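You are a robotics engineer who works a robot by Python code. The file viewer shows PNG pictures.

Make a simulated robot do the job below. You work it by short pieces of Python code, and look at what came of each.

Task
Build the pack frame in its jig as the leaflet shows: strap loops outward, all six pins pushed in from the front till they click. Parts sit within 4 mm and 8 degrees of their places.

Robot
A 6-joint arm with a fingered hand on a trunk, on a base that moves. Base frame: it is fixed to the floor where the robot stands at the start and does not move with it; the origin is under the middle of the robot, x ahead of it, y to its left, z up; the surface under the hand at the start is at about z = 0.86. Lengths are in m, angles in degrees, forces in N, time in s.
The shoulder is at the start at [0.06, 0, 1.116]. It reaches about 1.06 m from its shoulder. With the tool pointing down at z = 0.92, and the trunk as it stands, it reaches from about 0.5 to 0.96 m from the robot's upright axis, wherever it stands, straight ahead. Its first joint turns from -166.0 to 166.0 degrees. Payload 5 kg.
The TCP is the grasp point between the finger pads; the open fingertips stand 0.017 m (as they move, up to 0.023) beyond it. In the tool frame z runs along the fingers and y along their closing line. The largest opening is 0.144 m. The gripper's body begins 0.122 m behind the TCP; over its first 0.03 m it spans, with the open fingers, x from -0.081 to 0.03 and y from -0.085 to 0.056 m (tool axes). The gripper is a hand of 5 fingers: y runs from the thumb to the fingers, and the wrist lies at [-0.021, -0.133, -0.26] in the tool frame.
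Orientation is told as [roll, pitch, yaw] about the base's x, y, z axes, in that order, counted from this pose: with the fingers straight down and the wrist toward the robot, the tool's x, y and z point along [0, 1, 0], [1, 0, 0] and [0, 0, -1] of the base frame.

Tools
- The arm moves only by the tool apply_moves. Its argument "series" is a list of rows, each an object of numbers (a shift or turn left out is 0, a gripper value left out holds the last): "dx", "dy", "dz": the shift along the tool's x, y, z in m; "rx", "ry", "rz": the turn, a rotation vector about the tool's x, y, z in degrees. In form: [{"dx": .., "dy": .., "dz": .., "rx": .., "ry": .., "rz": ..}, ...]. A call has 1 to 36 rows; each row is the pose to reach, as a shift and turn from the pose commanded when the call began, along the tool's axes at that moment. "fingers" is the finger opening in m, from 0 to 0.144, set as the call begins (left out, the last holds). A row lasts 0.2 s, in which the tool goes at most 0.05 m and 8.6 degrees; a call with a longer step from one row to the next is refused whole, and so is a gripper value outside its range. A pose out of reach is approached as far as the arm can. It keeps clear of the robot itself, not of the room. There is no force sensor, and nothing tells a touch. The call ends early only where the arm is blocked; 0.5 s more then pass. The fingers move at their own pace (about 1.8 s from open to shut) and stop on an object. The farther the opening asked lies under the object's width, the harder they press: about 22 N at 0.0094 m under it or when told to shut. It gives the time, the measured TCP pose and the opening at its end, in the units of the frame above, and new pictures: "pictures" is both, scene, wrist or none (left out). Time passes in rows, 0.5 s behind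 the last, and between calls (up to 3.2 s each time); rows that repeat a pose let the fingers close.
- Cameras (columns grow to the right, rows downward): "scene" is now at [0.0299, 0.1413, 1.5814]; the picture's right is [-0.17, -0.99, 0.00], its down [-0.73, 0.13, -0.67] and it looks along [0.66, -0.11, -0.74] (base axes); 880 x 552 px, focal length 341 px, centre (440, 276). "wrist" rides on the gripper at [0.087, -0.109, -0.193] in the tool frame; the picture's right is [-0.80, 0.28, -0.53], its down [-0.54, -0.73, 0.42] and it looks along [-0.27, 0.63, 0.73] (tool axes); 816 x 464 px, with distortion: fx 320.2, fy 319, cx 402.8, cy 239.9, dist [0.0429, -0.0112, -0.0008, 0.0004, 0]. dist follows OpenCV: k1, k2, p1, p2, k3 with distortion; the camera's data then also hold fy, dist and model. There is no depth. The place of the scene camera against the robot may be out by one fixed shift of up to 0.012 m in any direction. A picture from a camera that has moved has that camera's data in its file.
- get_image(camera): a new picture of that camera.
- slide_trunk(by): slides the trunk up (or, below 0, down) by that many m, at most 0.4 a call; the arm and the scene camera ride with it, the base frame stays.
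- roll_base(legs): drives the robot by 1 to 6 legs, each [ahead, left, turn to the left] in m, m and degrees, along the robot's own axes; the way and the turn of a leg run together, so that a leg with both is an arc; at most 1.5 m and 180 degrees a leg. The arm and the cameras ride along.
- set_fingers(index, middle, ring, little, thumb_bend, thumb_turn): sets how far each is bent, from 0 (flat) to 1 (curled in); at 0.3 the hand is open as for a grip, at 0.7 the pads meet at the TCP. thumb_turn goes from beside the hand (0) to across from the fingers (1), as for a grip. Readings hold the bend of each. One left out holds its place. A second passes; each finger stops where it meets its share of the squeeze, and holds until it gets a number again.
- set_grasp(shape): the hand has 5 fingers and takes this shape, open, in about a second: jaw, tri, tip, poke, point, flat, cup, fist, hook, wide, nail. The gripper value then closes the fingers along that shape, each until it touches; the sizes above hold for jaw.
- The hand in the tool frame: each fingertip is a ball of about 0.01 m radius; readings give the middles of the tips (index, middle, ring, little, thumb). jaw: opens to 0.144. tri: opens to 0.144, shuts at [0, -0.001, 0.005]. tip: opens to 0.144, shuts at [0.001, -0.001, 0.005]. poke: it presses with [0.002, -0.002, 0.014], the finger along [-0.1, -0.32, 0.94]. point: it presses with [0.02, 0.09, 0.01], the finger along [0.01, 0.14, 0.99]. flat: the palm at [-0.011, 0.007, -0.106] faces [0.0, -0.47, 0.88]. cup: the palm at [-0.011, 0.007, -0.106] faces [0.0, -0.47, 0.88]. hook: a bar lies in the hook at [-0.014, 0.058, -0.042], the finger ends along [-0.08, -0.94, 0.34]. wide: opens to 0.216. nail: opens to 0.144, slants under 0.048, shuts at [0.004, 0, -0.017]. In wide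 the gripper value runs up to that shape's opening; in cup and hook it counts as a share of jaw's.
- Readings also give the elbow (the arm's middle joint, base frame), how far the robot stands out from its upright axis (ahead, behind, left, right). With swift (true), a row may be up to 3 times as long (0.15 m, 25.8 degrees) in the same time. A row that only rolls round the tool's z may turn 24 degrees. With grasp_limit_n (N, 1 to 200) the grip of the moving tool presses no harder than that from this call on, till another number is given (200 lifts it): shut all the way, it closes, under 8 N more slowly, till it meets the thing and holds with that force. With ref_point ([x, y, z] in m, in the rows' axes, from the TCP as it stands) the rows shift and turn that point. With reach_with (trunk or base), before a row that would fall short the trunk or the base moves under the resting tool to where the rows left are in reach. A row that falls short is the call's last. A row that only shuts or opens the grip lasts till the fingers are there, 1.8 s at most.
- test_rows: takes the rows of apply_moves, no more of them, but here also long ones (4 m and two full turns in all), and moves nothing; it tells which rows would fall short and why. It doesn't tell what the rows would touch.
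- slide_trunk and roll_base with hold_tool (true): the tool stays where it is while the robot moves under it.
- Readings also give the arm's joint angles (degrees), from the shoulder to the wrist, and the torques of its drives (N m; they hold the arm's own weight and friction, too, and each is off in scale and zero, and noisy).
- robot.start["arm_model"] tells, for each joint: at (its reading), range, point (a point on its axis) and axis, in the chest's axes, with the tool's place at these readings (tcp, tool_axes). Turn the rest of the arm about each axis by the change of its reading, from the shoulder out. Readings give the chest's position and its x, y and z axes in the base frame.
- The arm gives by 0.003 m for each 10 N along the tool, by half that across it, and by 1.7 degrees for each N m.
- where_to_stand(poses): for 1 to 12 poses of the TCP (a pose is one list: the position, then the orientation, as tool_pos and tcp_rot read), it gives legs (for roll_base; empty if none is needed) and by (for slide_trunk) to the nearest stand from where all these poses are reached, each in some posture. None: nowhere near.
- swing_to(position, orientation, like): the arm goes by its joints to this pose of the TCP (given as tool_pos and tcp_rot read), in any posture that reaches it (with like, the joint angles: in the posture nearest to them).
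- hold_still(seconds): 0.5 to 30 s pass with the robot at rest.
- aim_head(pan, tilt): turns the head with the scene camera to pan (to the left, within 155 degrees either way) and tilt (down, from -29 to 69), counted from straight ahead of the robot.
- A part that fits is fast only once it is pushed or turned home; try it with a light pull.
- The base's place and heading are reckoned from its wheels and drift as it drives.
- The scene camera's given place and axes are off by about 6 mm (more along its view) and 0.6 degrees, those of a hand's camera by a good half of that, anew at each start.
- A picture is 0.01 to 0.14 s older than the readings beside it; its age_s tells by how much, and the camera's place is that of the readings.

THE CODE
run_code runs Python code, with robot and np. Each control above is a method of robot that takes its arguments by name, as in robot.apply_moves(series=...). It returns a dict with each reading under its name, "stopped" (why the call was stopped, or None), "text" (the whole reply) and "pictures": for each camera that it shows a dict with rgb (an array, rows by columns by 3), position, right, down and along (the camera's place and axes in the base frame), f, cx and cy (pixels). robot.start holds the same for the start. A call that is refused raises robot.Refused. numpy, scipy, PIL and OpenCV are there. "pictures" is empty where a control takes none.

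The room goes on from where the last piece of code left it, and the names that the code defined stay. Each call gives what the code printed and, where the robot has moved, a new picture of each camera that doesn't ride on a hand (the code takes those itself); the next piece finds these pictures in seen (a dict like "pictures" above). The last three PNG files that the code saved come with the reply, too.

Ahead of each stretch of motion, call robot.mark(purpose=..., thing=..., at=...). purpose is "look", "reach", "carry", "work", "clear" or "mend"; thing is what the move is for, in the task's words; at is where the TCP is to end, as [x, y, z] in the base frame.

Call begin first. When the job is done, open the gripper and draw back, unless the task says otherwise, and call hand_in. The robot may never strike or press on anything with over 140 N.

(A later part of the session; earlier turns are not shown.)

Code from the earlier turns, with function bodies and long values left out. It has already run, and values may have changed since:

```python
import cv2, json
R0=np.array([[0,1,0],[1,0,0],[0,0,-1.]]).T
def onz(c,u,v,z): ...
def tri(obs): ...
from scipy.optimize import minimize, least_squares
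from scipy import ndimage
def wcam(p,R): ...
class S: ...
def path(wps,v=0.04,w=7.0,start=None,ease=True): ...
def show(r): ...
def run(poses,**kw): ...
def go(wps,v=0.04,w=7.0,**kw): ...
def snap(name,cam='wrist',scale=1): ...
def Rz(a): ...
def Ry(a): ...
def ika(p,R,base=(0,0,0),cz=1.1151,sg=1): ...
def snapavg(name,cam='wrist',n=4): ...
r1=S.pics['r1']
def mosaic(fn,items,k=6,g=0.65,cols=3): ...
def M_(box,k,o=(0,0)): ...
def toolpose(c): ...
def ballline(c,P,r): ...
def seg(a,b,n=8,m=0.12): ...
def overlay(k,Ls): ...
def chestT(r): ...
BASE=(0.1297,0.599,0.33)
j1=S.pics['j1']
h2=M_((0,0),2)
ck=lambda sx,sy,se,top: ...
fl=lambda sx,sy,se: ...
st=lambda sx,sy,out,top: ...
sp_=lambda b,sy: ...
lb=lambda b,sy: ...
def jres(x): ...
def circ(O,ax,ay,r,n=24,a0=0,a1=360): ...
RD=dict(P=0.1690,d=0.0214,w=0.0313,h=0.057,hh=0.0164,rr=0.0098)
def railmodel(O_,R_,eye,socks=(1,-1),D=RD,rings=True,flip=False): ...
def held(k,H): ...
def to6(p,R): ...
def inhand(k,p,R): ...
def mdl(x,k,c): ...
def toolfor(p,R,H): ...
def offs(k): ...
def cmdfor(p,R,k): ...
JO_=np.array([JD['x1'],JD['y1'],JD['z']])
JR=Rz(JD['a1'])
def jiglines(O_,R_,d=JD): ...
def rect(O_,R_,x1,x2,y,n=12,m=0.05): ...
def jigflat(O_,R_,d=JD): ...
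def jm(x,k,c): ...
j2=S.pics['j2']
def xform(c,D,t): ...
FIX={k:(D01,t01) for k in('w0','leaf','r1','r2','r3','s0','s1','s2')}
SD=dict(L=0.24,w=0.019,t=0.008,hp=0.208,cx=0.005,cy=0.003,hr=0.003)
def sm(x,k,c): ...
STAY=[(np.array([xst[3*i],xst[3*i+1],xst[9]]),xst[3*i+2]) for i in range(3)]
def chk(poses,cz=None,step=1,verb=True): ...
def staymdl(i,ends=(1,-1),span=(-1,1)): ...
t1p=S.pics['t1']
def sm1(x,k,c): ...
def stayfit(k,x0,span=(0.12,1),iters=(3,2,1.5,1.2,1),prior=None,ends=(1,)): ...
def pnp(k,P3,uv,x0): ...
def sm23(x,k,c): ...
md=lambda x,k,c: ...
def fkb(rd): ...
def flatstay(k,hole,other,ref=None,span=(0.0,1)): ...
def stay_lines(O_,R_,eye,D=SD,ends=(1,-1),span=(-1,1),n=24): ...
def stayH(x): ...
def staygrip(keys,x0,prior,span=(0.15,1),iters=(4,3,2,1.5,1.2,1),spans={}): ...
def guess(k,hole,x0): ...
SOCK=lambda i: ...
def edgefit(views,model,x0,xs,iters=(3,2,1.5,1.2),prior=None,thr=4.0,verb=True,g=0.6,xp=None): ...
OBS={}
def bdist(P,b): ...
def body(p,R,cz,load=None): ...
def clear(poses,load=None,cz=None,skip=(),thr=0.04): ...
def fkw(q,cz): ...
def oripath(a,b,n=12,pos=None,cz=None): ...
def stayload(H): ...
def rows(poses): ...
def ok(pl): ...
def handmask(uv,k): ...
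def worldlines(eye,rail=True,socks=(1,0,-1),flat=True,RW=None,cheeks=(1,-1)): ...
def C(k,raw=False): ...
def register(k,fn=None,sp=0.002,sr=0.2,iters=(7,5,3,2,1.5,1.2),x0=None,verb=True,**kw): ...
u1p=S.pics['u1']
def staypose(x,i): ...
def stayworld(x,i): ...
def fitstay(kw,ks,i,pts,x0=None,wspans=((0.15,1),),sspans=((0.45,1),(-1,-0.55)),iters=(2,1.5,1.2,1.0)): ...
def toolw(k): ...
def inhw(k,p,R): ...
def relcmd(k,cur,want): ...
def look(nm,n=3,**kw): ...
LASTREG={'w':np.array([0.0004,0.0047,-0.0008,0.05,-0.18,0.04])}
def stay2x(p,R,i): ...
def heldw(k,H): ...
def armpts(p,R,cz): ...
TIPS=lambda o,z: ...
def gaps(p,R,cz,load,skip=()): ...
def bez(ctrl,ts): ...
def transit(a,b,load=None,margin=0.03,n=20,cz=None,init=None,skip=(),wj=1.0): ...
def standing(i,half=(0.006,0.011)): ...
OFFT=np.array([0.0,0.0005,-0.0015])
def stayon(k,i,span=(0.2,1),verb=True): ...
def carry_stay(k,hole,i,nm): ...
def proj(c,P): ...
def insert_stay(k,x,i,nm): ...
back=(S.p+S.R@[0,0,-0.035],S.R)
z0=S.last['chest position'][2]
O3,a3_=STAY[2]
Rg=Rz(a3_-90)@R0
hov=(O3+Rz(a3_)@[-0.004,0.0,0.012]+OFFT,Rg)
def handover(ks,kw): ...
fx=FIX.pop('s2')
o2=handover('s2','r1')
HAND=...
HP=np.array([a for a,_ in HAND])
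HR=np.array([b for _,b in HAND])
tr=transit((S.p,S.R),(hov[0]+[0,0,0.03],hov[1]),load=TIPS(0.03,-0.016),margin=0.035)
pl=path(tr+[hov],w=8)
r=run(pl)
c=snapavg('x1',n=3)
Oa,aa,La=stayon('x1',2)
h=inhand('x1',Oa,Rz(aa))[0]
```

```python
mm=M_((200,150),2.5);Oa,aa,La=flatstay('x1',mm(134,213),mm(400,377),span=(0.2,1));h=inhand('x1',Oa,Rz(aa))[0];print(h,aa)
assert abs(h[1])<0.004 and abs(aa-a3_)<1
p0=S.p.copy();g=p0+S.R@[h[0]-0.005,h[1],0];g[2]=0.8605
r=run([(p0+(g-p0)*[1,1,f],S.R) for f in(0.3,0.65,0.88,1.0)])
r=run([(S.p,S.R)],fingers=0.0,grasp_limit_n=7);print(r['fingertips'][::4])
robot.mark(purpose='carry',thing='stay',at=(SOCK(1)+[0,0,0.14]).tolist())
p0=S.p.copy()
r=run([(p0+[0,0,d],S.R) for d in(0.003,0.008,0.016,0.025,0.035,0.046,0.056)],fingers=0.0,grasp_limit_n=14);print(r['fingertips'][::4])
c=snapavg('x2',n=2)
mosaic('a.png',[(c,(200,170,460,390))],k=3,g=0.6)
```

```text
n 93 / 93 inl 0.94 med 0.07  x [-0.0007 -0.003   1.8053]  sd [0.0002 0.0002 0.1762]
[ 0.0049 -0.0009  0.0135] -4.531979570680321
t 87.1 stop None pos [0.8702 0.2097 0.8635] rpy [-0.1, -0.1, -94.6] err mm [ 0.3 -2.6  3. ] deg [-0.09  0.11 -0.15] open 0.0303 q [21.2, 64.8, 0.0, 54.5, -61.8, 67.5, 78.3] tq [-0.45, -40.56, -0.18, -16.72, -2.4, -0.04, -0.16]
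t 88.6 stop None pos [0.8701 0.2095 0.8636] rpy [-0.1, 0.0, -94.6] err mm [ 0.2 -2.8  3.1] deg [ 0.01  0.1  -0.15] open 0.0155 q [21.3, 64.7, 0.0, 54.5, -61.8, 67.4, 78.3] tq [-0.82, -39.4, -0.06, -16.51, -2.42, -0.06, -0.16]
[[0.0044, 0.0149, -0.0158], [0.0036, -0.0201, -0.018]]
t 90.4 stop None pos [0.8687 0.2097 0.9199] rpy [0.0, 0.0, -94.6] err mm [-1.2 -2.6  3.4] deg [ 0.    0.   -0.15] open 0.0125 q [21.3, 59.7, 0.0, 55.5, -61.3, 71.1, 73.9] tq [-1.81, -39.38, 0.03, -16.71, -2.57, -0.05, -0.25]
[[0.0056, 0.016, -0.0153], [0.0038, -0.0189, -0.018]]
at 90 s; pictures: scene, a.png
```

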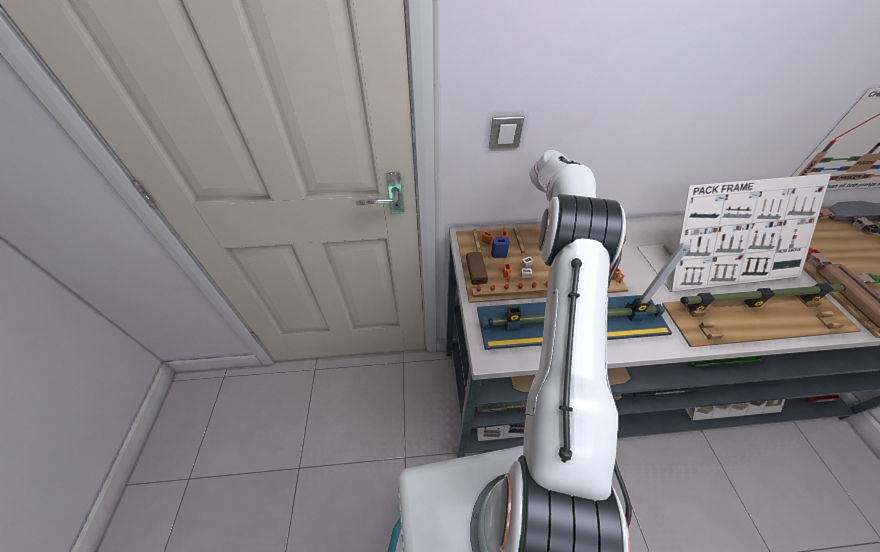

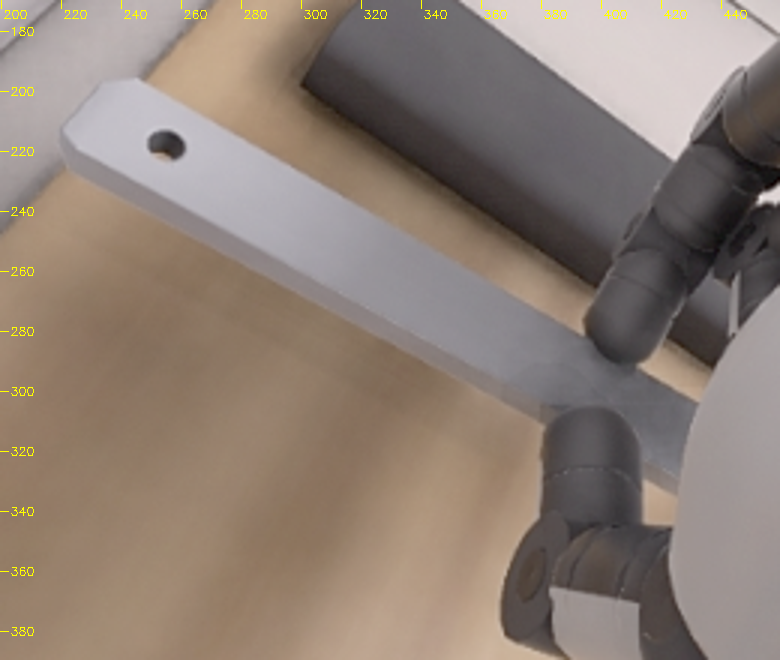

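```python
OFFU=np.array([0.002,0.001,0.003])
H,pl=carry_stay('x2',M_((200,170),3)(167,145),1,'x3')
print([np.round(p,2).tolist() for p,R in pl[::4]])
```

```text
n 73 / 81 inl 0.92 med 0.16  x [ 0.007  -0.0012 -0.0081 -2.2123  1.0033 -1.1787]  sd [0.0003 0.0004 0.0009 1.1674 0.9722 0.5444]
target (array([ 53.1972,  20.7313,   0.    , 145.5948,  62.6428, 107.0134,  71.077 ]), np.float64(0.30554813927866614), np.float64(5.548139278666153))
transit cost 0.18 worst violation 0.3 mm len 0.51 zmax 1.17
n 26 min margin 6 max dq 9 d 0.306..0.745 min q6 75 end [ 53.  21. 146.  63. 107.  71.]
near: {'stay0/hand': '31mm@19', 'stay0/cam': '36mm@18', 'rail/load': '12mm@25'}
[[0.86, 0.22, 0.93], [0.82, 0.31, 1.01], [0.79, 0.37, 1.09], [0.75, 0.41, 1.15], [0.71, 0.44, 1.17], [0.67, 0.45, 1.15], [0.65, 0.46, 1.09]]
at 90 s; pictures: none, as the robot has not moved
```

```python
if ok(pl):
    r=run(pl);print(r['fingertips'][::4])
    LASTREG['w']=np.array([0.0015,0.0025,0,0,0,0]);look('x3')
    xp_=stay2x(*heldw('x3',H),1);print('predicted',xp_)
    x,L=fitstay('x3','sx3',1,[],x0=xp_,wspans=((0.15,1),),sspans=((-1,-0.5),),iters=(3,2,1.5,1.2,1.0))
    mosaic('a.png',[(S.pics['x3'],(60,40,400,330),overlay('x3',L['x3']+worldlines(C('x3')['position']))),],k=2.6,g=0.7)
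    mosaic('b.png',[(S.pics['sx3'],(480,220,600,350),overlay('sx3',stay_lines(*stayworld(x,1),np.array([0,-1,1.]))))],k=5,g=0.8)
```

```text
t 96.6 stop None pos [0.6442 0.4622 1.0851] rpy [-89.1, -1.1, 83.3] err mm [ 1.9 -2.6  5.1] deg [-0.09 -0.09  0.09] open 0.0118 q [53.6, 19.9, 0.0, 145.4, 62.1, 107.1, 71.8] tq [-2.54, -17.54, -0.31, -7.98, 0.5, 3.84, -0.06]
[[0.004, 0.0159, -0.0148], [0.0045, -0.0188, -0.0182]]
n 99 / 414 inl 0.74 med 0.32  x [ 0.0031  0.001  -0.0002  0.0018 -0.0699  0.018 ]  sd [0.0007 0.0007 0.0007 0.1652 0.1829 0.1857]
predicted [ 0.002  -0.0024  0.0229 -0.1545 -0.0944  0.0099]
n 76 / 138 inl 0.74 med 0.2  x [ 0.0016 -0.0013  0.0232  0.5388 -1.3217 -0.2247]  sd [0.0018 0.0009 0.0004 0.2992 0.47   1.6567]
at 97 s; pictures: scene, a.png, b.png
```

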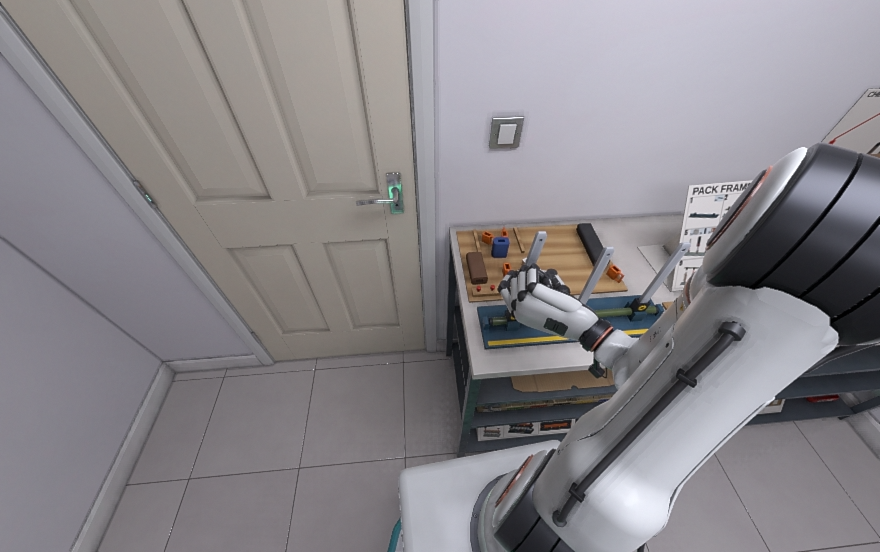

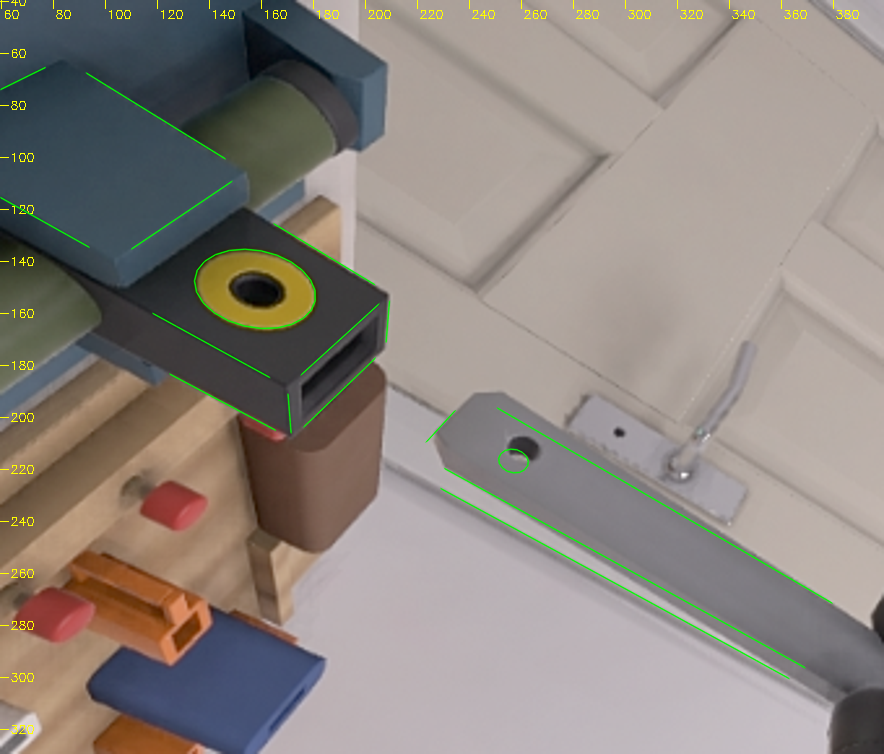

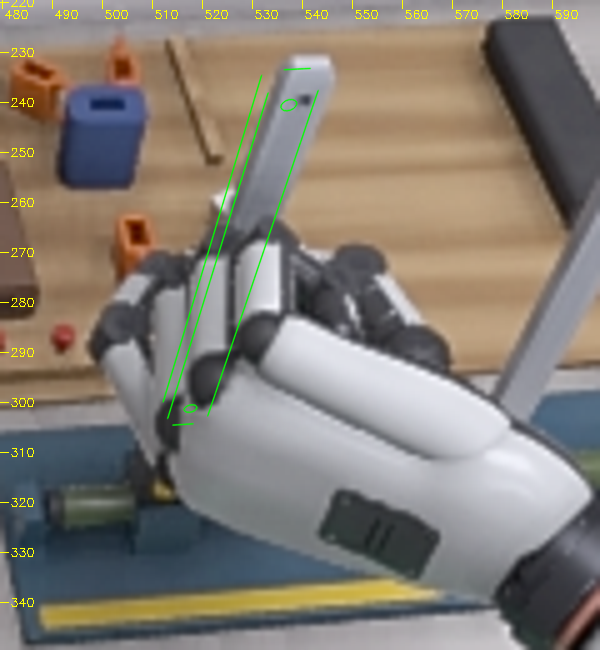

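```python
import inspect
_edgefit=edgefit
def edgefit(views,model,x0,xs,iters=(3,2,1.5,1.2),prior=None,thr=4.0,verb=True,g=0.6,xp=None,extra=None,wts={}):
    x=np.array(x0,float);xs=np.array(xs,float);xp=x.copy() if xp is None else np.array(xp,float)
    cams={k:C(k) for k in views};ims={k:cv2.GaussianBlur(255*(S.pics[k]['rgb'].astype(np.float32)/255)**g,(0,0),0.5) for k in views}
    for sr in iters:
        data={}
        for k in views:
            Ls=model(x,k,cams[k]);uv=[proj(cams[k],L) for L in Ls];tn=np.vstack([np.gradient(u,axis=0) for u in uv]);uv=np.vstack(uv)
            tn/=np.linalg.norm(tn,axis=1)[:,None]+1e-9;nn=tn[:,::-1]*[1,-1];t=np.arange(-sr-.5,sr+.51,0.25);pr=0
            for o in(-1,0,1):
                q=uv[:,None]+t[None,:,None]*nn[:,None]+o*0.6*tn[:,None]
                pr=pr+np.stack([ndimage.map_coordinates(ims[k][...,ch],[q[...,1],q[...,0]],order=1,mode='nearest') for ch in range(3)],-1)/3
            gr=np.linalg.norm(pr[:,4:]-pr[:,:-4],axis=2);tt=t[2:-2]
            j=(gr*np.exp(-0.5*(tt/sr)**2)).argmax(1);i=np.arange(len(j))
            for _ in range(3):
                jl=np.clip(j-1,0,len(tt)-1);jr=np.clip(j+1,0,len(tt)-1);j=np.where(gr[i,jl]>gr[i,j],jl,np.where(gr[i,jr]>gr[i,j],jr,j))
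            ok_=(j>0)&(j<len(tt)-1)&(gr[i,j]>thr)&(uv[:,0]>2)&(uv[:,1]>2)&(uv[:,0]<ims[k].shape[1]-3)&(uv[:,1]<ims[k].shape[0]-3)
            j=np.clip(j,1,len(tt)-2);a,b,c_=gr[i,j-1],gr[i,j],gr[i,j+1];d=tt[j]+0.25*0.5*(a-c_)/np.minimum(a-2*b+c_,-1e-6)
            data[k]=(uv+nn*np.clip(d,-sr-1,sr+1)[:,None],nn,ok_)
        sc=max(0.3,sr/5)
        def raw(xx): return np.concatenate([(((proj(cams[k],np.vstack(model(xx,k,cams[k])))-data[k][0])*data[k][1]).sum(1))[data[k][2]] for k in views])
        def f(z):
            xx=x+z*xs;e=raw(xx)/sc;o=[np.sign(e)*np.sqrt(np.log1p(e*e))/3]
            if prior is not None: o.append((xx-xp)/np.array(prior))
            if extra is not None: o.append(np.atleast_1d(extra(xx)))
            return np.concatenate(o)
        r=least_squares(f,np.zeros(len(x)),max_nfev=20);x=x+r.x*xs
    res=raw(x);sd_=np.sqrt(np.diag(np.linalg.pinv(r.jac.T@r.jac)))*xs
    if verb: print('n',len(res),'/',sum(len(d[2]) for d in data.values()),'inl',np.mean(np.abs(res)<0.5).round(2),'med',np.median(np.abs(res)).round(2),' x',x,' sd',sd_)
    return x
ft=np.array(S.last['fingertips']);yc=(ft[0,1]+ft[4,1])/2+0.0003
ex=lambda x:(inhw('x3',*stayworld(x,1))[0][1]-yc)/0.0006
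pts=[('x3',1,M_((60,40),2.6)(523,449)),('sx3',-1,M_((480,220),5)(306,100))]
r=least_squares(lambda x:np.r_[np.concatenate([(proj(C(k),(lambda p,R:p+R@[e*SD['hp']/2,0,0.005])(*stayworld(x,1)))[0]-uv)/0.3 for k,e,uv in pts]),x[5]/2,ex(x),(inhw('x3',*stayworld(x,1))[0][2]-H[0][2])/0.001],xp_,x_scale=[.001]*3+[.3]*3);x=r.x;print(x,r.fun)
p,R=stayworld(x,1);eyes={k:R.T@(C(k)['position']-p) for k in('x3','sx3')}
md=lambda x,k,c:stay_lines(*stayworld(x,1),eyes[k],ends=(1,) if k=='x3' else(-1,),span=(0.15,1) if k=='x3' else(-1,-0.45),n=20)
x=edgefit(['x3','sx3'],md,x,[.001]*3+[.3]*3,iters=(2.5,2,1.5,1.2,1),g=0.8,prior=[.004]*3+[3,3,5],thr=3,extra=ex);print(inhw('x3',*stayworld(x,1))[0],H[0])
mosaic('a.png',[(S.pics['x3'],(210,180,390,330),overlay('x3',md(x,'x3',0))),(S.pics['sx3'],(480,220,670,350),overlay('sx3',md(x,'sx3',0)+worldlines(C('sx3')['position'])))],k=4,g=0.7)
```

```text
[ 0.0062  0.0065  0.0227  4.4649 -1.7742  0.8448] [ 0.2723 -0.0811 -0.7437  0.649   0.4224 -1.4212  0.9382]
n 143 / 162 inl 0.92 med 0.2  x [ 0.0054  0.006   0.0226  3.8603 -2.3286  1.8253]  sd [0.0013 0.0007 0.0003 0.2465 0.3673 1.2268]
[ 0.0077 -0.0014 -0.009 ] [ 0.007  -0.0012 -0.0081]
at 97 s; pictures: a.png
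```

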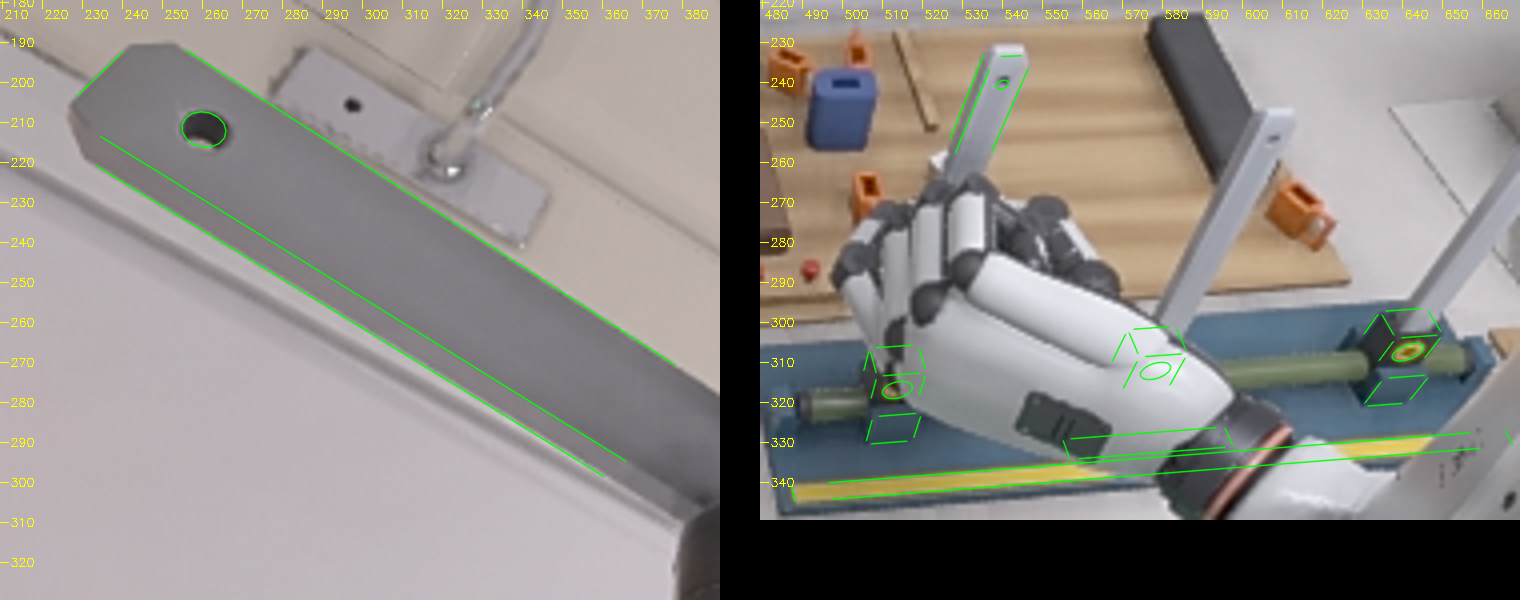

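```python
cm=relcmd('x3',stayworld(x,1),stayworld([0,0,0.004,0,0,0.5],1));pl=path([(cm[0]+[0,0,0.005],cm[1]),cm],v=0.012);chk(pl);chk([(cm[0]-[0,0,0.038],cm[1])])
Hn=inhw('x3',*stayworld(x,1))
run(pl);look('x4')
xp_=stay2x(*heldw('x4',Hn),1);print('predicted',xp_)
ex=lambda x:(inhw('x4',*stayworld(x,1))[0][1]-yc)/0.0006
p,R=stayworld(xp_,1);eyes={k:R.T@(C(k)['position']-p) for k in('x4','sx4')}
md=lambda x,k,c:stay_lines(*stayworld(x,1),eyes[k],ends=(1,) if k=='x4' else(-1,),span=(0.15,1) if k=='x4' else(-1,-0.45),n=20)
x=edgefit(['x4','sx4'],md,xp_,[.001]*3+[.3]*3,iters=(3,2,1.5,1.2,1),g=0.8,prior=[.004]*3+[3,3,5],thr=3,extra=ex)
mosaic('a.png',[(S.pics['x4'],(160,140,330,290),overlay('x4',md(x,'x4',0)+worldlines(C('x4')['position']))),(S.pics['sx4'],(480,220,600,350),overlay('sx4',md(x,'sx4',0)))],k=4,g=0.7)
```

```text
n 3 min margin -5 max dq 4 d 0.295..0.302 min q6 101 end [ 52.  20. 147.  67. 101.  71.]
n 1 min margin 8 max dq 8 d 0.308..0.308 min q6 102 end [ 52.  28. 145.  67. 102.  64.]
t 97.8 stop None pos [0.6443 0.4631 1.0645] rpy [-86.9, 2.8, 82.2] err mm [ 2.3 -4.3  3.2] deg [0.04 0.04 0.36] open 0.0118 q [52.6, 19.7, 0.0, 146.5, 66.1, 101.1, 72.0] tq [-1.28, -17.99, -0.19, -6.76, 0.59, 3.63, 0.01]
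n 103 / 414 inl 0.83 med 0.19  x [0.0012 0.0015 0.0004 0.1157 0.0125 0.0021]  sd [0.0005 0.0007 0.0007 0.1084 0.1825 0.1752]
predicted [-0.0006 -0.0013  0.003   0.3727  0.1612  0.8181]
n 148 / 162 inl 0.92 med 0.18  x [-0.0024 -0.0022  0.0034 -0.0473  1.1855 -0.7584]  sd [0.0013 0.0008 0.0004 0.2599 0.3513 1.2355]
at 98 s; pictures: scene, a.png
```

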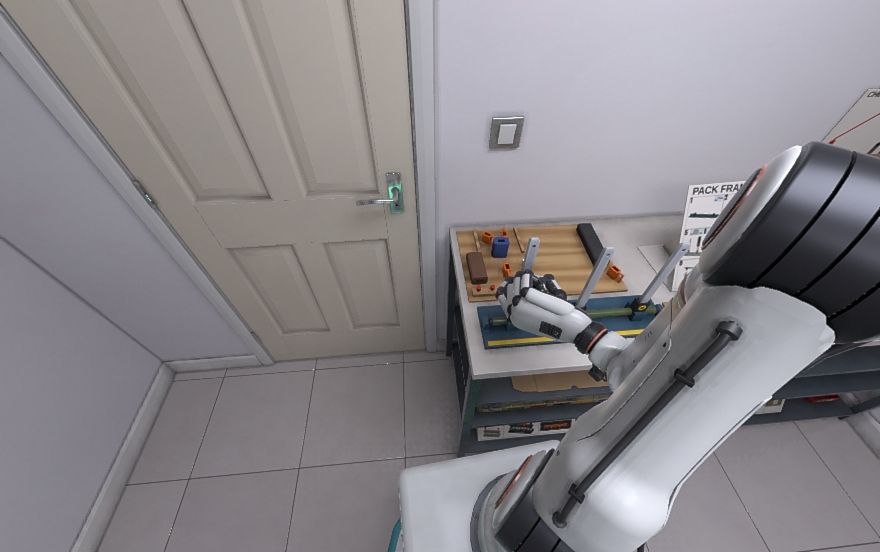

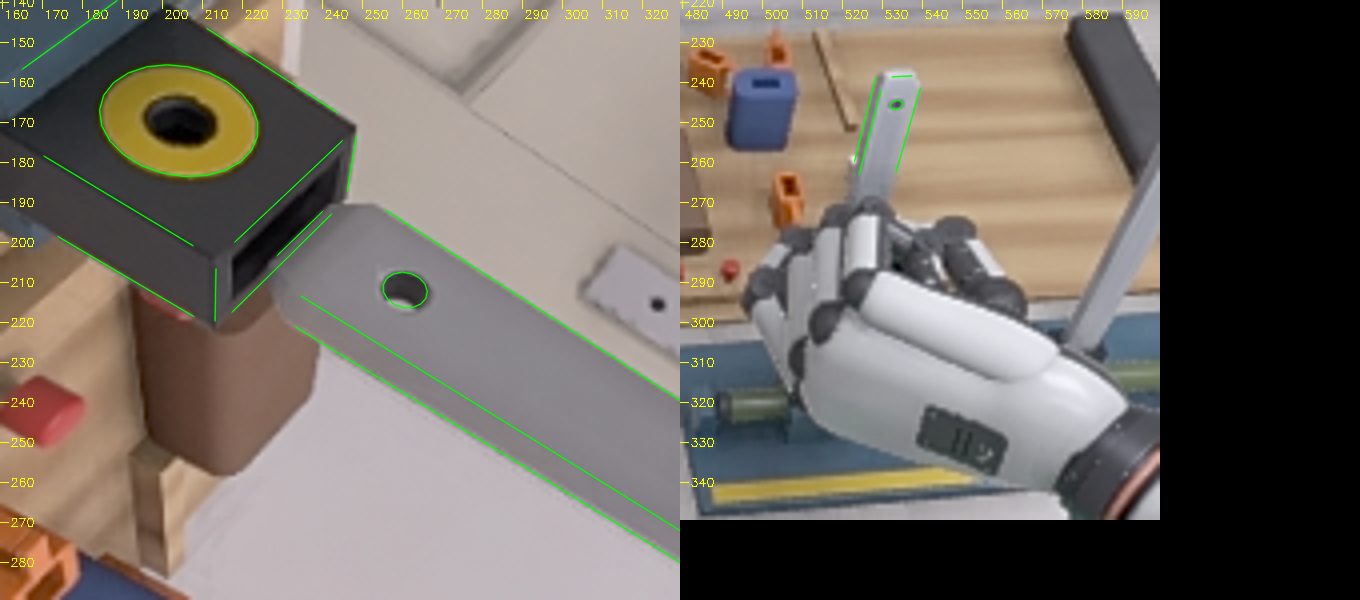

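```python
xa=(x+xp_)/2;xa[1]+=0.0005;xa[0]-=0.0003
cm=relcmd('x4',stayworld(xa,1),stayworld([0,0,xa[2],0,0,0],1));D=xa[2]+0.0345
robot.mark(purpose='work',thing='stay',at=(cm[0]-[0,0,D]).tolist())
run([(cm[0]-[0,0,d],cm[1]) for d in(0.001,0.004,0.008,0.014,0.021,0.028,0.034,D)])
look('x5');Hn=inhw('x4',*stayworld(xa,1));xq=stay2x(*heldw('x5',Hn),1);print('predicted',xq)
p,R=stayworld(xq,1)
mosaic('a.png',[(S.pics['x5'],(200,160,420,330),overlay('x5',stay_lines(p,R,R.T@(C('x5')['position']-p)))),(S.pics['sx5'],(480,220,700,350),overlay('sx5',stay_lines(p,R,np.array([0,-1,1]))))],k=3.5,g=0.7)
```

```text
t 99.8 stop None pos [0.6428 0.4654 1.0273] rpy [-87.5, 2.8, 81.7] err mm [ 0.4 -3.5  3.6] deg [ 0.17  0.11 -0.08] open 0.0117 q [52.4, 27.9, 0.0, 145.5, 66.7, 103.0, 63.7] tq [-1.0, -19.47, 0.09, -4.8, 0.2, 3.39, 0.1]
n 130 / 414 inl 0.74 med 0.24  x [ 0.0019  0.0017  0.0011  0.0606 -0.0132  0.0188]  sd [0.0004 0.0007 0.0007 0.1007 0.1724 0.1761]
predicted [-0.0018  0.0015 -0.0334 -0.0072  0.1151 -0.5351]
at 100 s; pictures: scene, a.png
```

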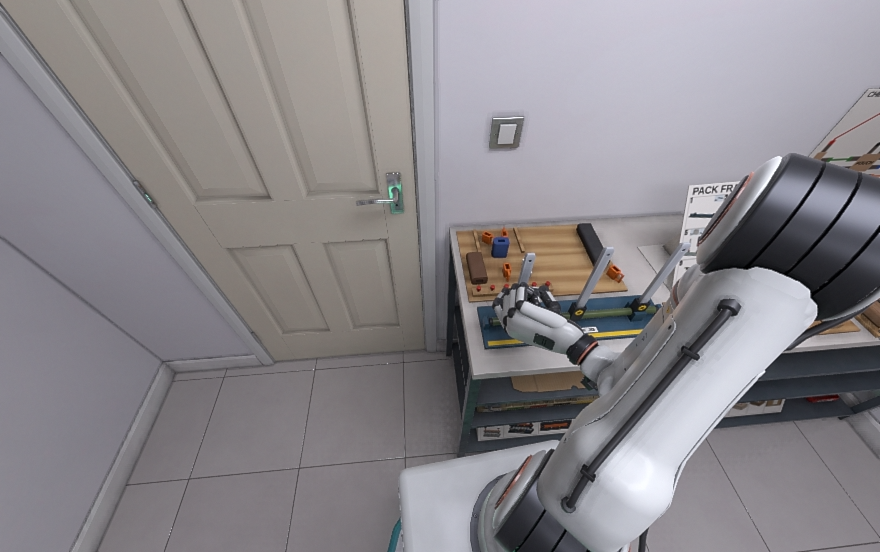

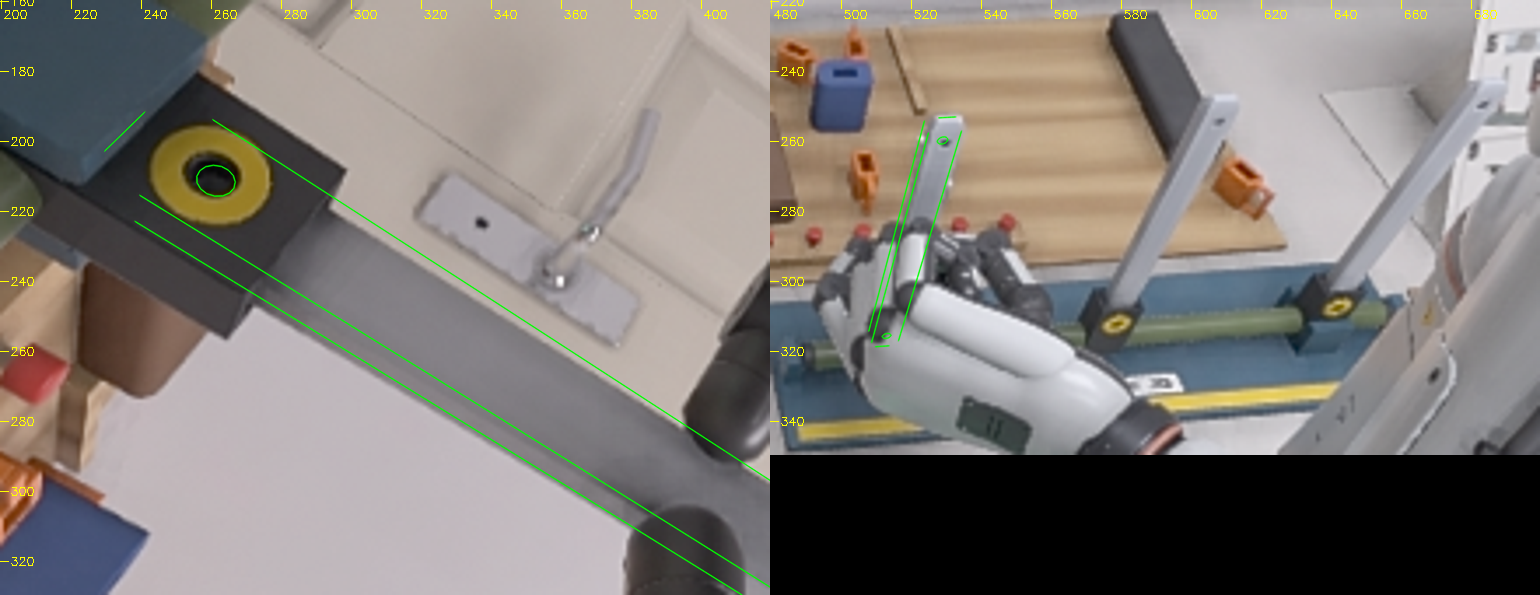

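```python
for k in('j1','j2','j3'): register(k,rail=False,iters=(3,2,1.5,1.2),verb=False)
jj=M_((0,60),2.6)
tops=[jj(427,44),jj(552,124),jj(666,198),jj(771,266),jj(867,328),jj(955,385)]
sides=[h2(693,187),h2(675,210),h2(656,233),h2(633,258),h2(609,286),h2(582,319)]
PIN=[tri([(C('j2'),*a),(C('u1'),*(b+[2,0.5]))])[0] for a,b in zip(tops,sides)];print(np.array(PIN))
def cyl_lines(top,ax,r,h,eye,rb=0.001,ends=True,n=6):
    """ax points from the top along the cylinder"""
    v=eye-top;u=v-ax*(v@ax);du=np.linalg.norm(u);u/=du;w=np.cross(ax,u);t=np.arccos(r/du);Ls=[]
    for s in(1,-1): d=r*(np.cos(t)*u+s*np.sin(t)*w);Ls.append(seg(top+d+ax*rb,top+d+ax*h,n,0.15))
    if ends:
        far_top=v@ax<0
        Ls.append(circ(top+ax*rb*0.3,u,w,r-rb*0.3,10,*((110,250) if far_top else(-70,70))))
        Ls.append(circ(top+ax*(h-rb*0.3),u,w,r-rb*0.3,10,*((-70,70) if (v-ax*h)@ax<0 else(110,250))))
    return Ls
DN=np.array([0,0,-1.]);vs={'j2':range(6),'j1':range(5),'u1':range(2,6),'u2':range(2,6),'x3':(1,2),'v4':(5,)}
vs.pop('v4')
pm=lambda x,k,c:sum([cyl_lines(np.array([x[2*i],x[2*i+1],x[12]]),DN,x[13],x[14],c['position']) for i in vs[k]],[])
x0=np.r_[np.array(PIN)[:,:2].ravel(),np.mean(PIN,0)[2],0.006,0.012]
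xpin=edgefit(list(vs),pm,x0,[.001]*15,iters=(4,3,2,1.5,1.2),g=0.9)
PIN=[np.array([xpin[2*i],xpin[2*i+1],xpin[12]]) for i in range(6)]
mosaic('a.png',[(S.pics['x3'],(60,210,150,300),overlay('x3',pm(xpin,'x3',C('x3')))),(u1p,(255,110,345,200),overlay('u1',pm(xpin,'u1',C('u1')))),(j2,(180,90,280,180),overlay('j2',pm(xpin,'j2',C('j2'))))],k=6,g=0.7)
```

```text
[[0.7492 0.5251 0.8987]
 [0.7474 0.4862 0.8982]
 [0.7439 0.4469 0.8984]
 [0.7412 0.4076 0.8972]
 [0.738  0.3682 0.897 ]
 [0.7358 0.3287 0.8964]]
n 629 / 672 inl 0.91 med 0.18  x [0.7511 0.5257 0.748  0.4862 0.7448 0.4467 0.7417 0.407  0.7385 0.3674 0.7352 0.3278 0.899  0.0063 0.0103]  sd [0.0003 0.0002 0.0003 0.0002 0.0003 0.0002 0.0003 0.0002 0.0003 0.0002 0.0003 0.0002 0.0002 0.0001 0.0002]
at 100 s; pictures: a.png
```

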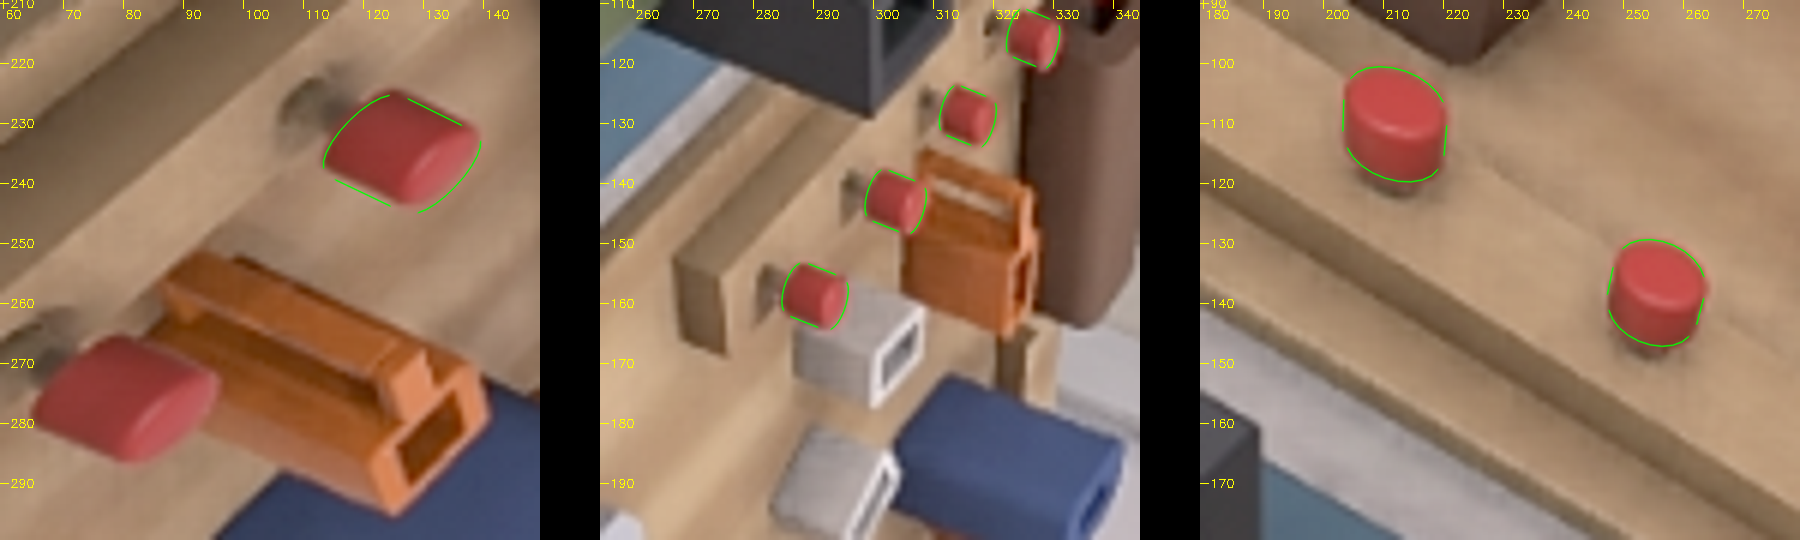

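```python
standing(1)
def pingrip(top,yaw,al):
    """tool pose that has the head's top at PINT, the pin's axis leaning al degrees to the tool's -x"""
    R=Rz(yaw)@R0@Ry(al);return top-R@PINT,R
PINT=np.array([0.0038,-0.0005,-0.009])
print(pingrip(PIN[5],-90,12)[1].T@DN)
cz=S.last['chest position'][2]
def mingap(p,R,load=None,skip=('table',)):
    ld=(np.array([x for x,_ in load]),np.array([x for _,x in load])) if load else None
    g_,d=gaps(p,R,cz,ld,skip);i,j=np.unravel_index(g_.argmin(),g_.shape);return '%s#%d %.0f'%([k for k in OBS if k not in skip][i],j,g_.min()*1e3)
for i in(5,4,3,2,0):
    for yaw in(-150,-135,-120,-105,-90,-60,-30):
        p,R=pingrip(PIN[i],yaw,12);q,d,m=ika(p,R,BASE,cz);print('pin',i,yaw,mingap(p,R),'m%.0f'%m,end=' | ')
    print()
RING=lambda i,top=False:SOCK(i)+JR@[-RD['d']/2,0,-RD['hh']+(SD['hp'] if top else 0)]
for i in(1,0,-1):
    R=JR@Ry(-78)@Rz(90)@R0;p=RING(i)-JR[:,0]*0.045-R@PINT;print(i,np.round(ika(p,R,BASE,cz)[0]),ika(p,R,BASE,cz)[1:],mingap(p+JR[:,0]*0.035,R,skip=('rail','table')),wcam(p,R)['position'])
```

```text
[-0.2079  0.      0.9781]
pin 5 -150 rail#9 6 m42 | pin 5 -135 rail#9 1 m43 | pin 5 -120 rail#9 0 m44 | pin 5 -105 stay1#34 -9 m44 | pin 5 -90 stay1#35 -33 m43 | pin 5 -60 stay0#17 -6 m22 | pin 5 -30 stay0#4 -40 m22 | 
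pin 4 -150 rail#9 6 m39 | pin 4 -135 rail#9 1 m41 | pin 4 -120 rail#9 1 m42 | pin 4 -105 rail#9 4 m42 | pin 4 -90 stay1#35 -20 m41 | pin 4 -60 stay1#35 -24 m27 | pin 4 -30 stay1#0 -6 m19 | 
pin 3 -150 rail#9 6 m38 | pin 3 -135 rail#9 1 m39 | pin 3 -120 rail#9 1 m40 | pin 3 -105 stay1#17 -4 m41 | pin 3 -90 stay1#4 -9 m40 | pin 3 -60 stay1#4 -46 m30 | pin 3 -30 stay1#1 -13 m17 | 
pin 2 -150 rail#9 6 m36 | pin 2 -135 rail#9 1 m38 | pin 2 -120 stay1#13 -5 m39 | pin 2 -105 stay1#17 -1 m40 | pin 2 -90 stay1#17 -11 m39 | pin 2 -60 stay1#4 -33 m31 | pin 2 -30 stay1#4 -28 m11 | 
pin 0 -150 rail#9 15 m33 | pin 0 -135 rail#9 2 m36 | pin 0 -120 rail#9 1 m37 | pin 0 -105 rail#9 4 m38 | pin 0 -90 rail#10 7 m38 | pin 0 -60 stay1#17 6 m33 | pin 0 -30 stay1#4 -10 m-4 | 
1 [ 60.  43.   0. 141.  59.  96.  64.] (np.float64(0.3335237630515039), np.float64(33.5237630515039)) stay1#6 37 [0.377  0.3778 0.8746]
0 [ 73.  48.   0. 117.  41. 102.  80.] (np.float64(0.46660417699773055), np.float64(62.01532232479556)) stay0#6 37 [0.3636 0.2093 0.8746]
-1 [ 79.  61.   0.  85.  28. 115.  90.] (np.float64(0.6175134131850282), np.float64(48.930829486180684)) stay-1#6 37 [0.3502 0.0408 0.8746]
at 100 s; pictures: none, as the robot has not moved
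```

```python
TZ=0.868
def rect_lines(O_,R_,a,b,n=5,m=0.2): V=[O_+R_@v for v in([a,b,0],[a,-b,0],[-a,-b,0],[-a,b,0])];return [seg(V[i],V[(i+1)%4],n,m) for i in range(4)]
# sleeve frame: x along the slot's long side (toward the loop), z up, origin at the top centre
def sleeve_top(O_,R_,d): return rect_lines(O_,R_,d['a'],d['b'])+rect_lines(O_,R_,d['A'],d['B'])
def q4(k,cs,z):
    P_=np.array([onz(C(k),*u,z) for u in cs]);return P_
m7=M_((310,115),7,(630,490));m8=M_((270,85),7,(1260,490))
for nm,cs,z in(('whiteA',[m7(864,684),m7(967,770),m7(935,806),m7(828,717)],0.890),('whiteB',[m7(1020,594),m7(1136,633),m7(1136,686),m7(1020,643)],0.890),('orA',[m8(1536,571),m8(1597,620),m8(1533,693),m8(1468,642)],0.901)):
    P_=q4('j2',cs,z);print(nm,P_.mean(0),[round(np.linalg.norm(P_[i]-P_[(i+1)%4])*1e3,1) for i in range(4)],[round(np.degrees(np.arctan2(*(P_[(i+1)%4]-P_[i])[1::-1]))) for i in range(4)])
mosaic('a.png',[(t1p,(130,360,240,455)),(t1p,(350,380,450,464)),(j1,(325,95,405,185)),(r1,(115,0,175,75)),(u1p,(285,125,350,235)),(S.pics['u2'],(150,255,270,375))],k=5,g=0.7)
```

```text
whiteA [0.7961 0.3692 0.89  ] [np.float64(20.1), np.float64(10.4), np.float64(20.5), np.float64(10.4)] [-102, 168, 78, -14]
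whiteB [0.8388 0.3505 0.89  ] [np.float64(21.8), np.float64(11.7), np.float64(21.5), np.float64(10.5)] [-69, -163, 108, 18]
orA [0.812  0.4249 0.901 ] [np.float64(10.6), np.float64(20.5), np.float64(10.8), np.float64(20.5)] [-99, 175, 81, -6]
at 100 s; pictures: a.png
```

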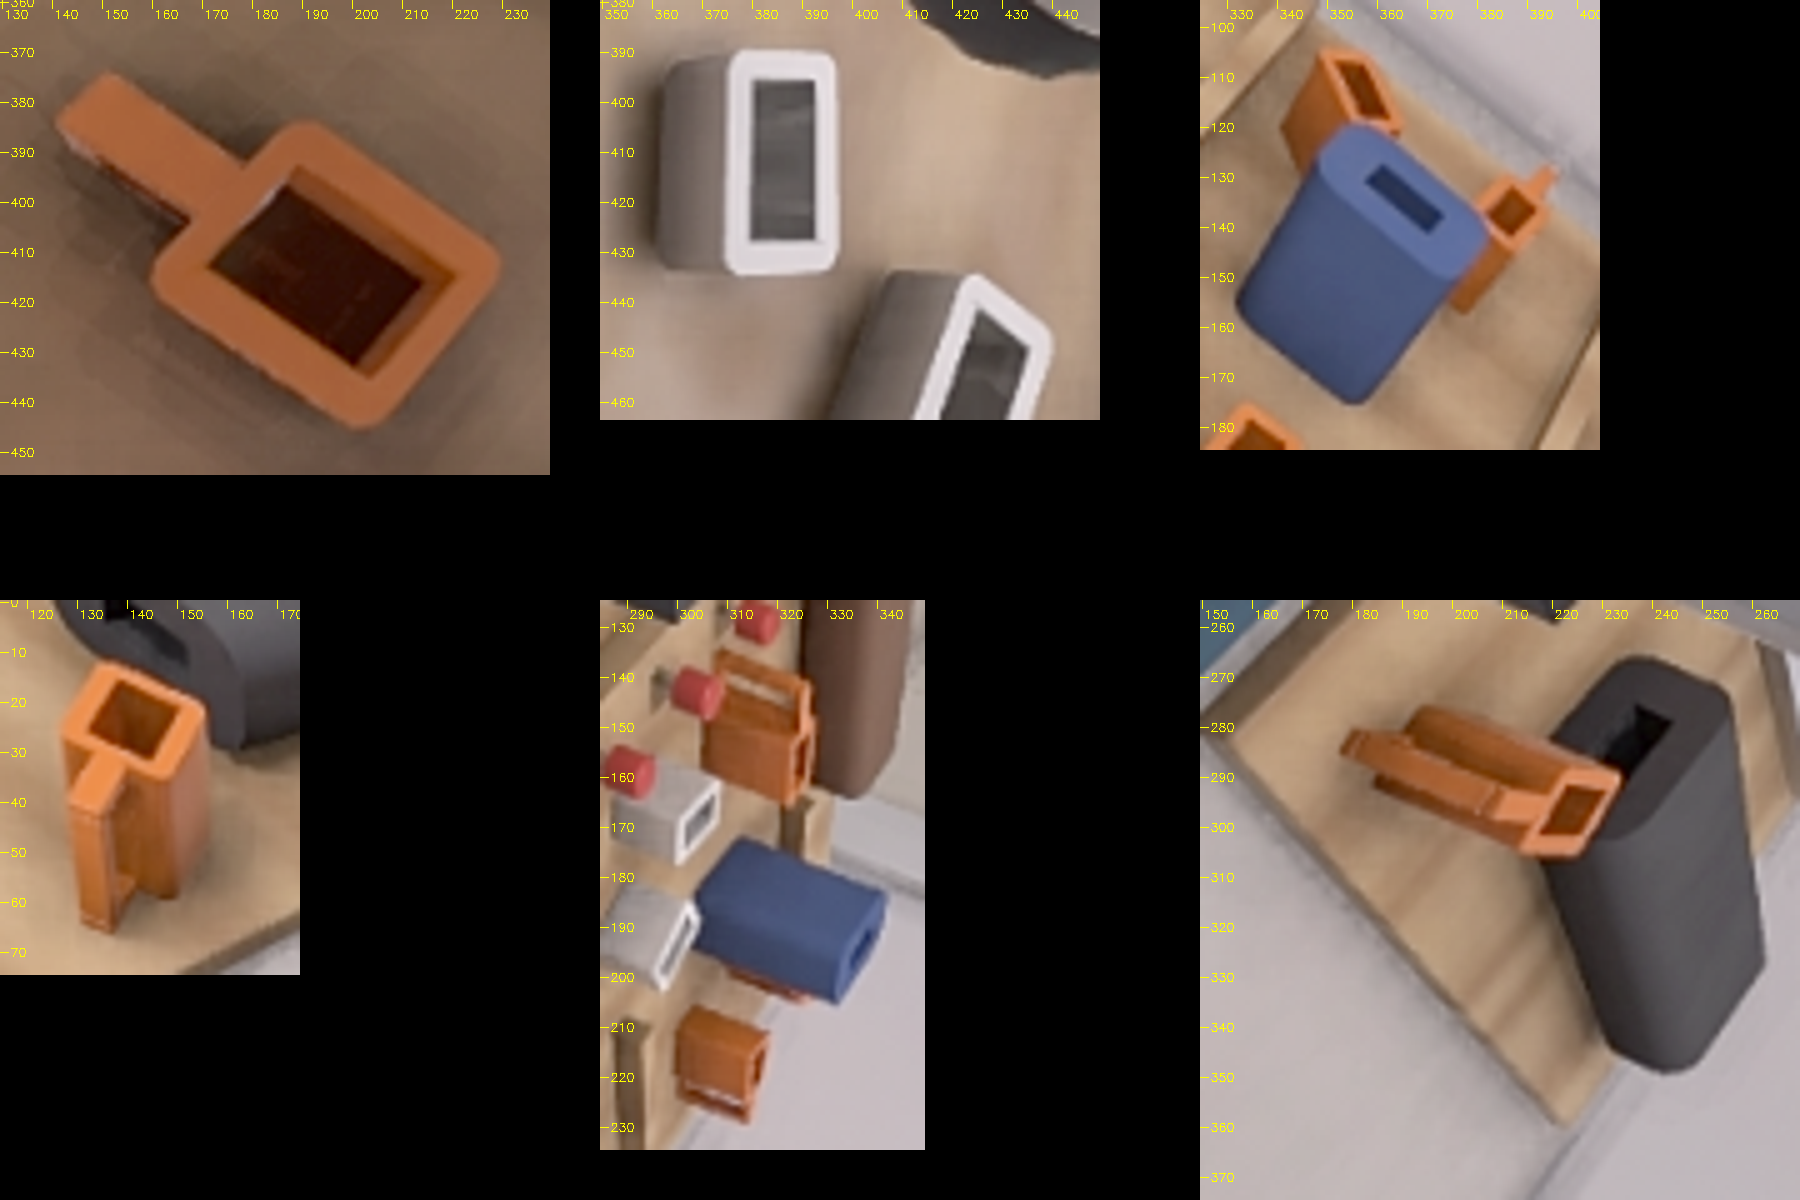

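```python
OBS.pop('rail')
OBS['tube']=(JO_+[0,0,0.016],JR,np.array([0.012,0.243,0.014]))
for i in(1,0,-1):
    OBS['sock%d'%i]=(SOCK(i)-[0,0,0.03],JR,np.array([0.011,0.016,0.03]))
    if i: OBS['cheek%d'%i]=(JO_+JR@[0,i*0.169,0.0165],JR,np.array([0.0215,0.016,0.0165]))
OBS['plate']=(JO_-[0,0,0.004],JR,np.array([0.068,0.25,0.004]))
def ob(n,x,y,top,yaw,a,b): OBS[n]=(np.array([x,y,(top+TZ)/2]),Rz(yaw),np.array([a,b,(top-TZ)/2]))
ob('whiteA',.796,.369,.89,78,.014,.009);ob('whiteB',.839,.3505,.89,110,.014,.009);ob('orA',.804,.4257,.901,175,.022,.009);ob('orB',.741,.109,.901,20,.022,.009)
ob('orC',.957,.39,.901,0,.022,.009);ob('orD',.952,.44,.901,60,.022,.009);ob('blue',.8916,.422,.929,86,.023,.014);ob('brown',.838,.513,.897,-4,.052,.023);ob('black',.88,.134,.894,-4,.086,.02)
for i in range(6): ob('pin%d'%i,*PIN[i][:2],.899,0,.006,.006)
OBS['table']=(OBS['table'][0],OBS['table'][1],np.array([0.28,0.93,0.436]))
for i in(5,4,3):
    for yaw in(-165,-150,-135,-120,-110):
        p,R=pingrip(PIN[i],yaw,12);q,d,m=ika(p,R,BASE,cz);print(i,yaw,mingap(p,R,TIPS(0.022,-0.017),skip=('table','pin%d'%i)),mingap(p,R,skip=[k for k in OBS if 'stay' not in k]),'m%.0f'%m,end=' | ')
    print(np.round(q))
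```

```text
5 -165 pin4#37 17 stay0#14 33 m40 | 5 -150 pin4#37 12 stay0#14 37 m42 | 5 -135 pin4#37 7 stay0#12 31 m43 | 5 -120 pin4#37 4 stay1#34 16 m44 | 5 -110 stay1#34 -2 stay1#34 -2 m44 | [ 13.  37.   0. 104. -71.  56. 128.]
4 -165 pin3#37 17 stay1#13 28 m37 | 4 -150 pin3#37 12 stay1#13 21 m39 | 4 -135 pin3#37 7 stay1#17 24 m41 | 4 -120 pin3#37 4 stay1#17 15 m42 | 4 -110 pin3#37 3 stay1#3 16 m42 | [  9.  37.   0. 105. -70.  59. 130.]
3 -165 orA#6 7 stay1#13 27 m35 | 3 -150 orA#6 8 stay1#13 11 m38 | 3 -135 stay1#13 1 stay1#13 1 m39 | 3 -120 pin2#37 4 stay1#17 7 m40 | 3 -110 stay1#17 -1 stay1#17 -1 m41 | [  5.  36.   0. 105. -69.  61. 131.]
at 100 s; pictures: none, as the robot has not moved
```

```python
def gaps(p,R,cz,load,skip=()):
    key=(tuple(skip),tuple(OBS),id(OBS),S.obsver)
    if S.__dict__.get('gk')!=key:
        bs=[b for k,b in OBS.items() if k not in skip];S.gk=key;S.gb=[np.array([b[i] for b in bs]) for i in range(3)]
    A_,ra,d=armpts(p,R,cz);P=np.vstack([p+HP@R.T,A_]+([p+load[0]@R.T] if load else []));r=np.r_[HR,ra,load[1] if load else []]
    q=np.abs(np.matmul(P[None]-S.gb[0][:,None],S.gb[1]))-S.gb[2][:,None]
    return np.linalg.norm(np.maximum(q,0),axis=2)+np.minimum(q.max(2),0)-r,d
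S.obsver=0
def clear(poses,load=None,cz=None,skip=(),thr=0.025):
    cz=cz or S.last['chest position'][2];ld=(np.array([x for x,_ in load]),np.array([x for _,x in load])) if load else None
    P=[(S.p,S.R)]+list(poses);fine=path(P[1:],v=0.012,w=3,ease=False)
    G_=np.array([gaps(p,R,cz,ld,skip)[0] for p,R in fine]);nm=[k for k in OBS if k not in skip];o={}
    for i,k in enumerate(nm):
        t,j=np.unravel_index(G_[:,i].argmin(),G_[:,i].shape)
        if G_[t,i,j]<thr: o[k]='%.0f #%d @%.2f'%(G_[t,i,j]*1e3,j,t/max(1,len(fine)-1))
    print('near',o);return G_.min()
OFFT=np.array([0.0,0.002,-0.003])
back=(S.p+[-0.025,-0.002,-0.002],Rz(11)@S.R)
gp=pingrip(PIN[5],-150,12);hov=(gp[0]+[0,0,0.018]+OFFT,gp[1])
tr=transit(back,(hov[0]+[0,0,0.025],hov[1]),load=TIPS(0.026,-0.016),margin=0.03)
pl=path([back]+tr+[hov],w=8);Q=chk(pl);clear(pl,TIPS(0.026,-0.016));print([np.round(p,2).tolist() for p,R in pl[::4]])
```

```text
transit cost 0.16 worst violation 0.2 mm len 0.44 zmax 1.15
n 23 min margin -16 max dq 21 d 0.320..0.716 min q6 92 end [ 13.  49.  80. -60.  92. 129.]
near {'stay1': '3 #37 @0.00', 'pin4': '18 #37 @1.00', 'pin5': '15 #37 @1.00'}
[[0.63, 0.47, 1.02], [0.6, 0.46, 1.11], [0.62, 0.44, 1.15], [0.66, 0.41, 1.14], [0.71, 0.38, 1.07], [0.74, 0.34, 0.96]]
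at 100 s; pictures: none, as the robot has not moved
```

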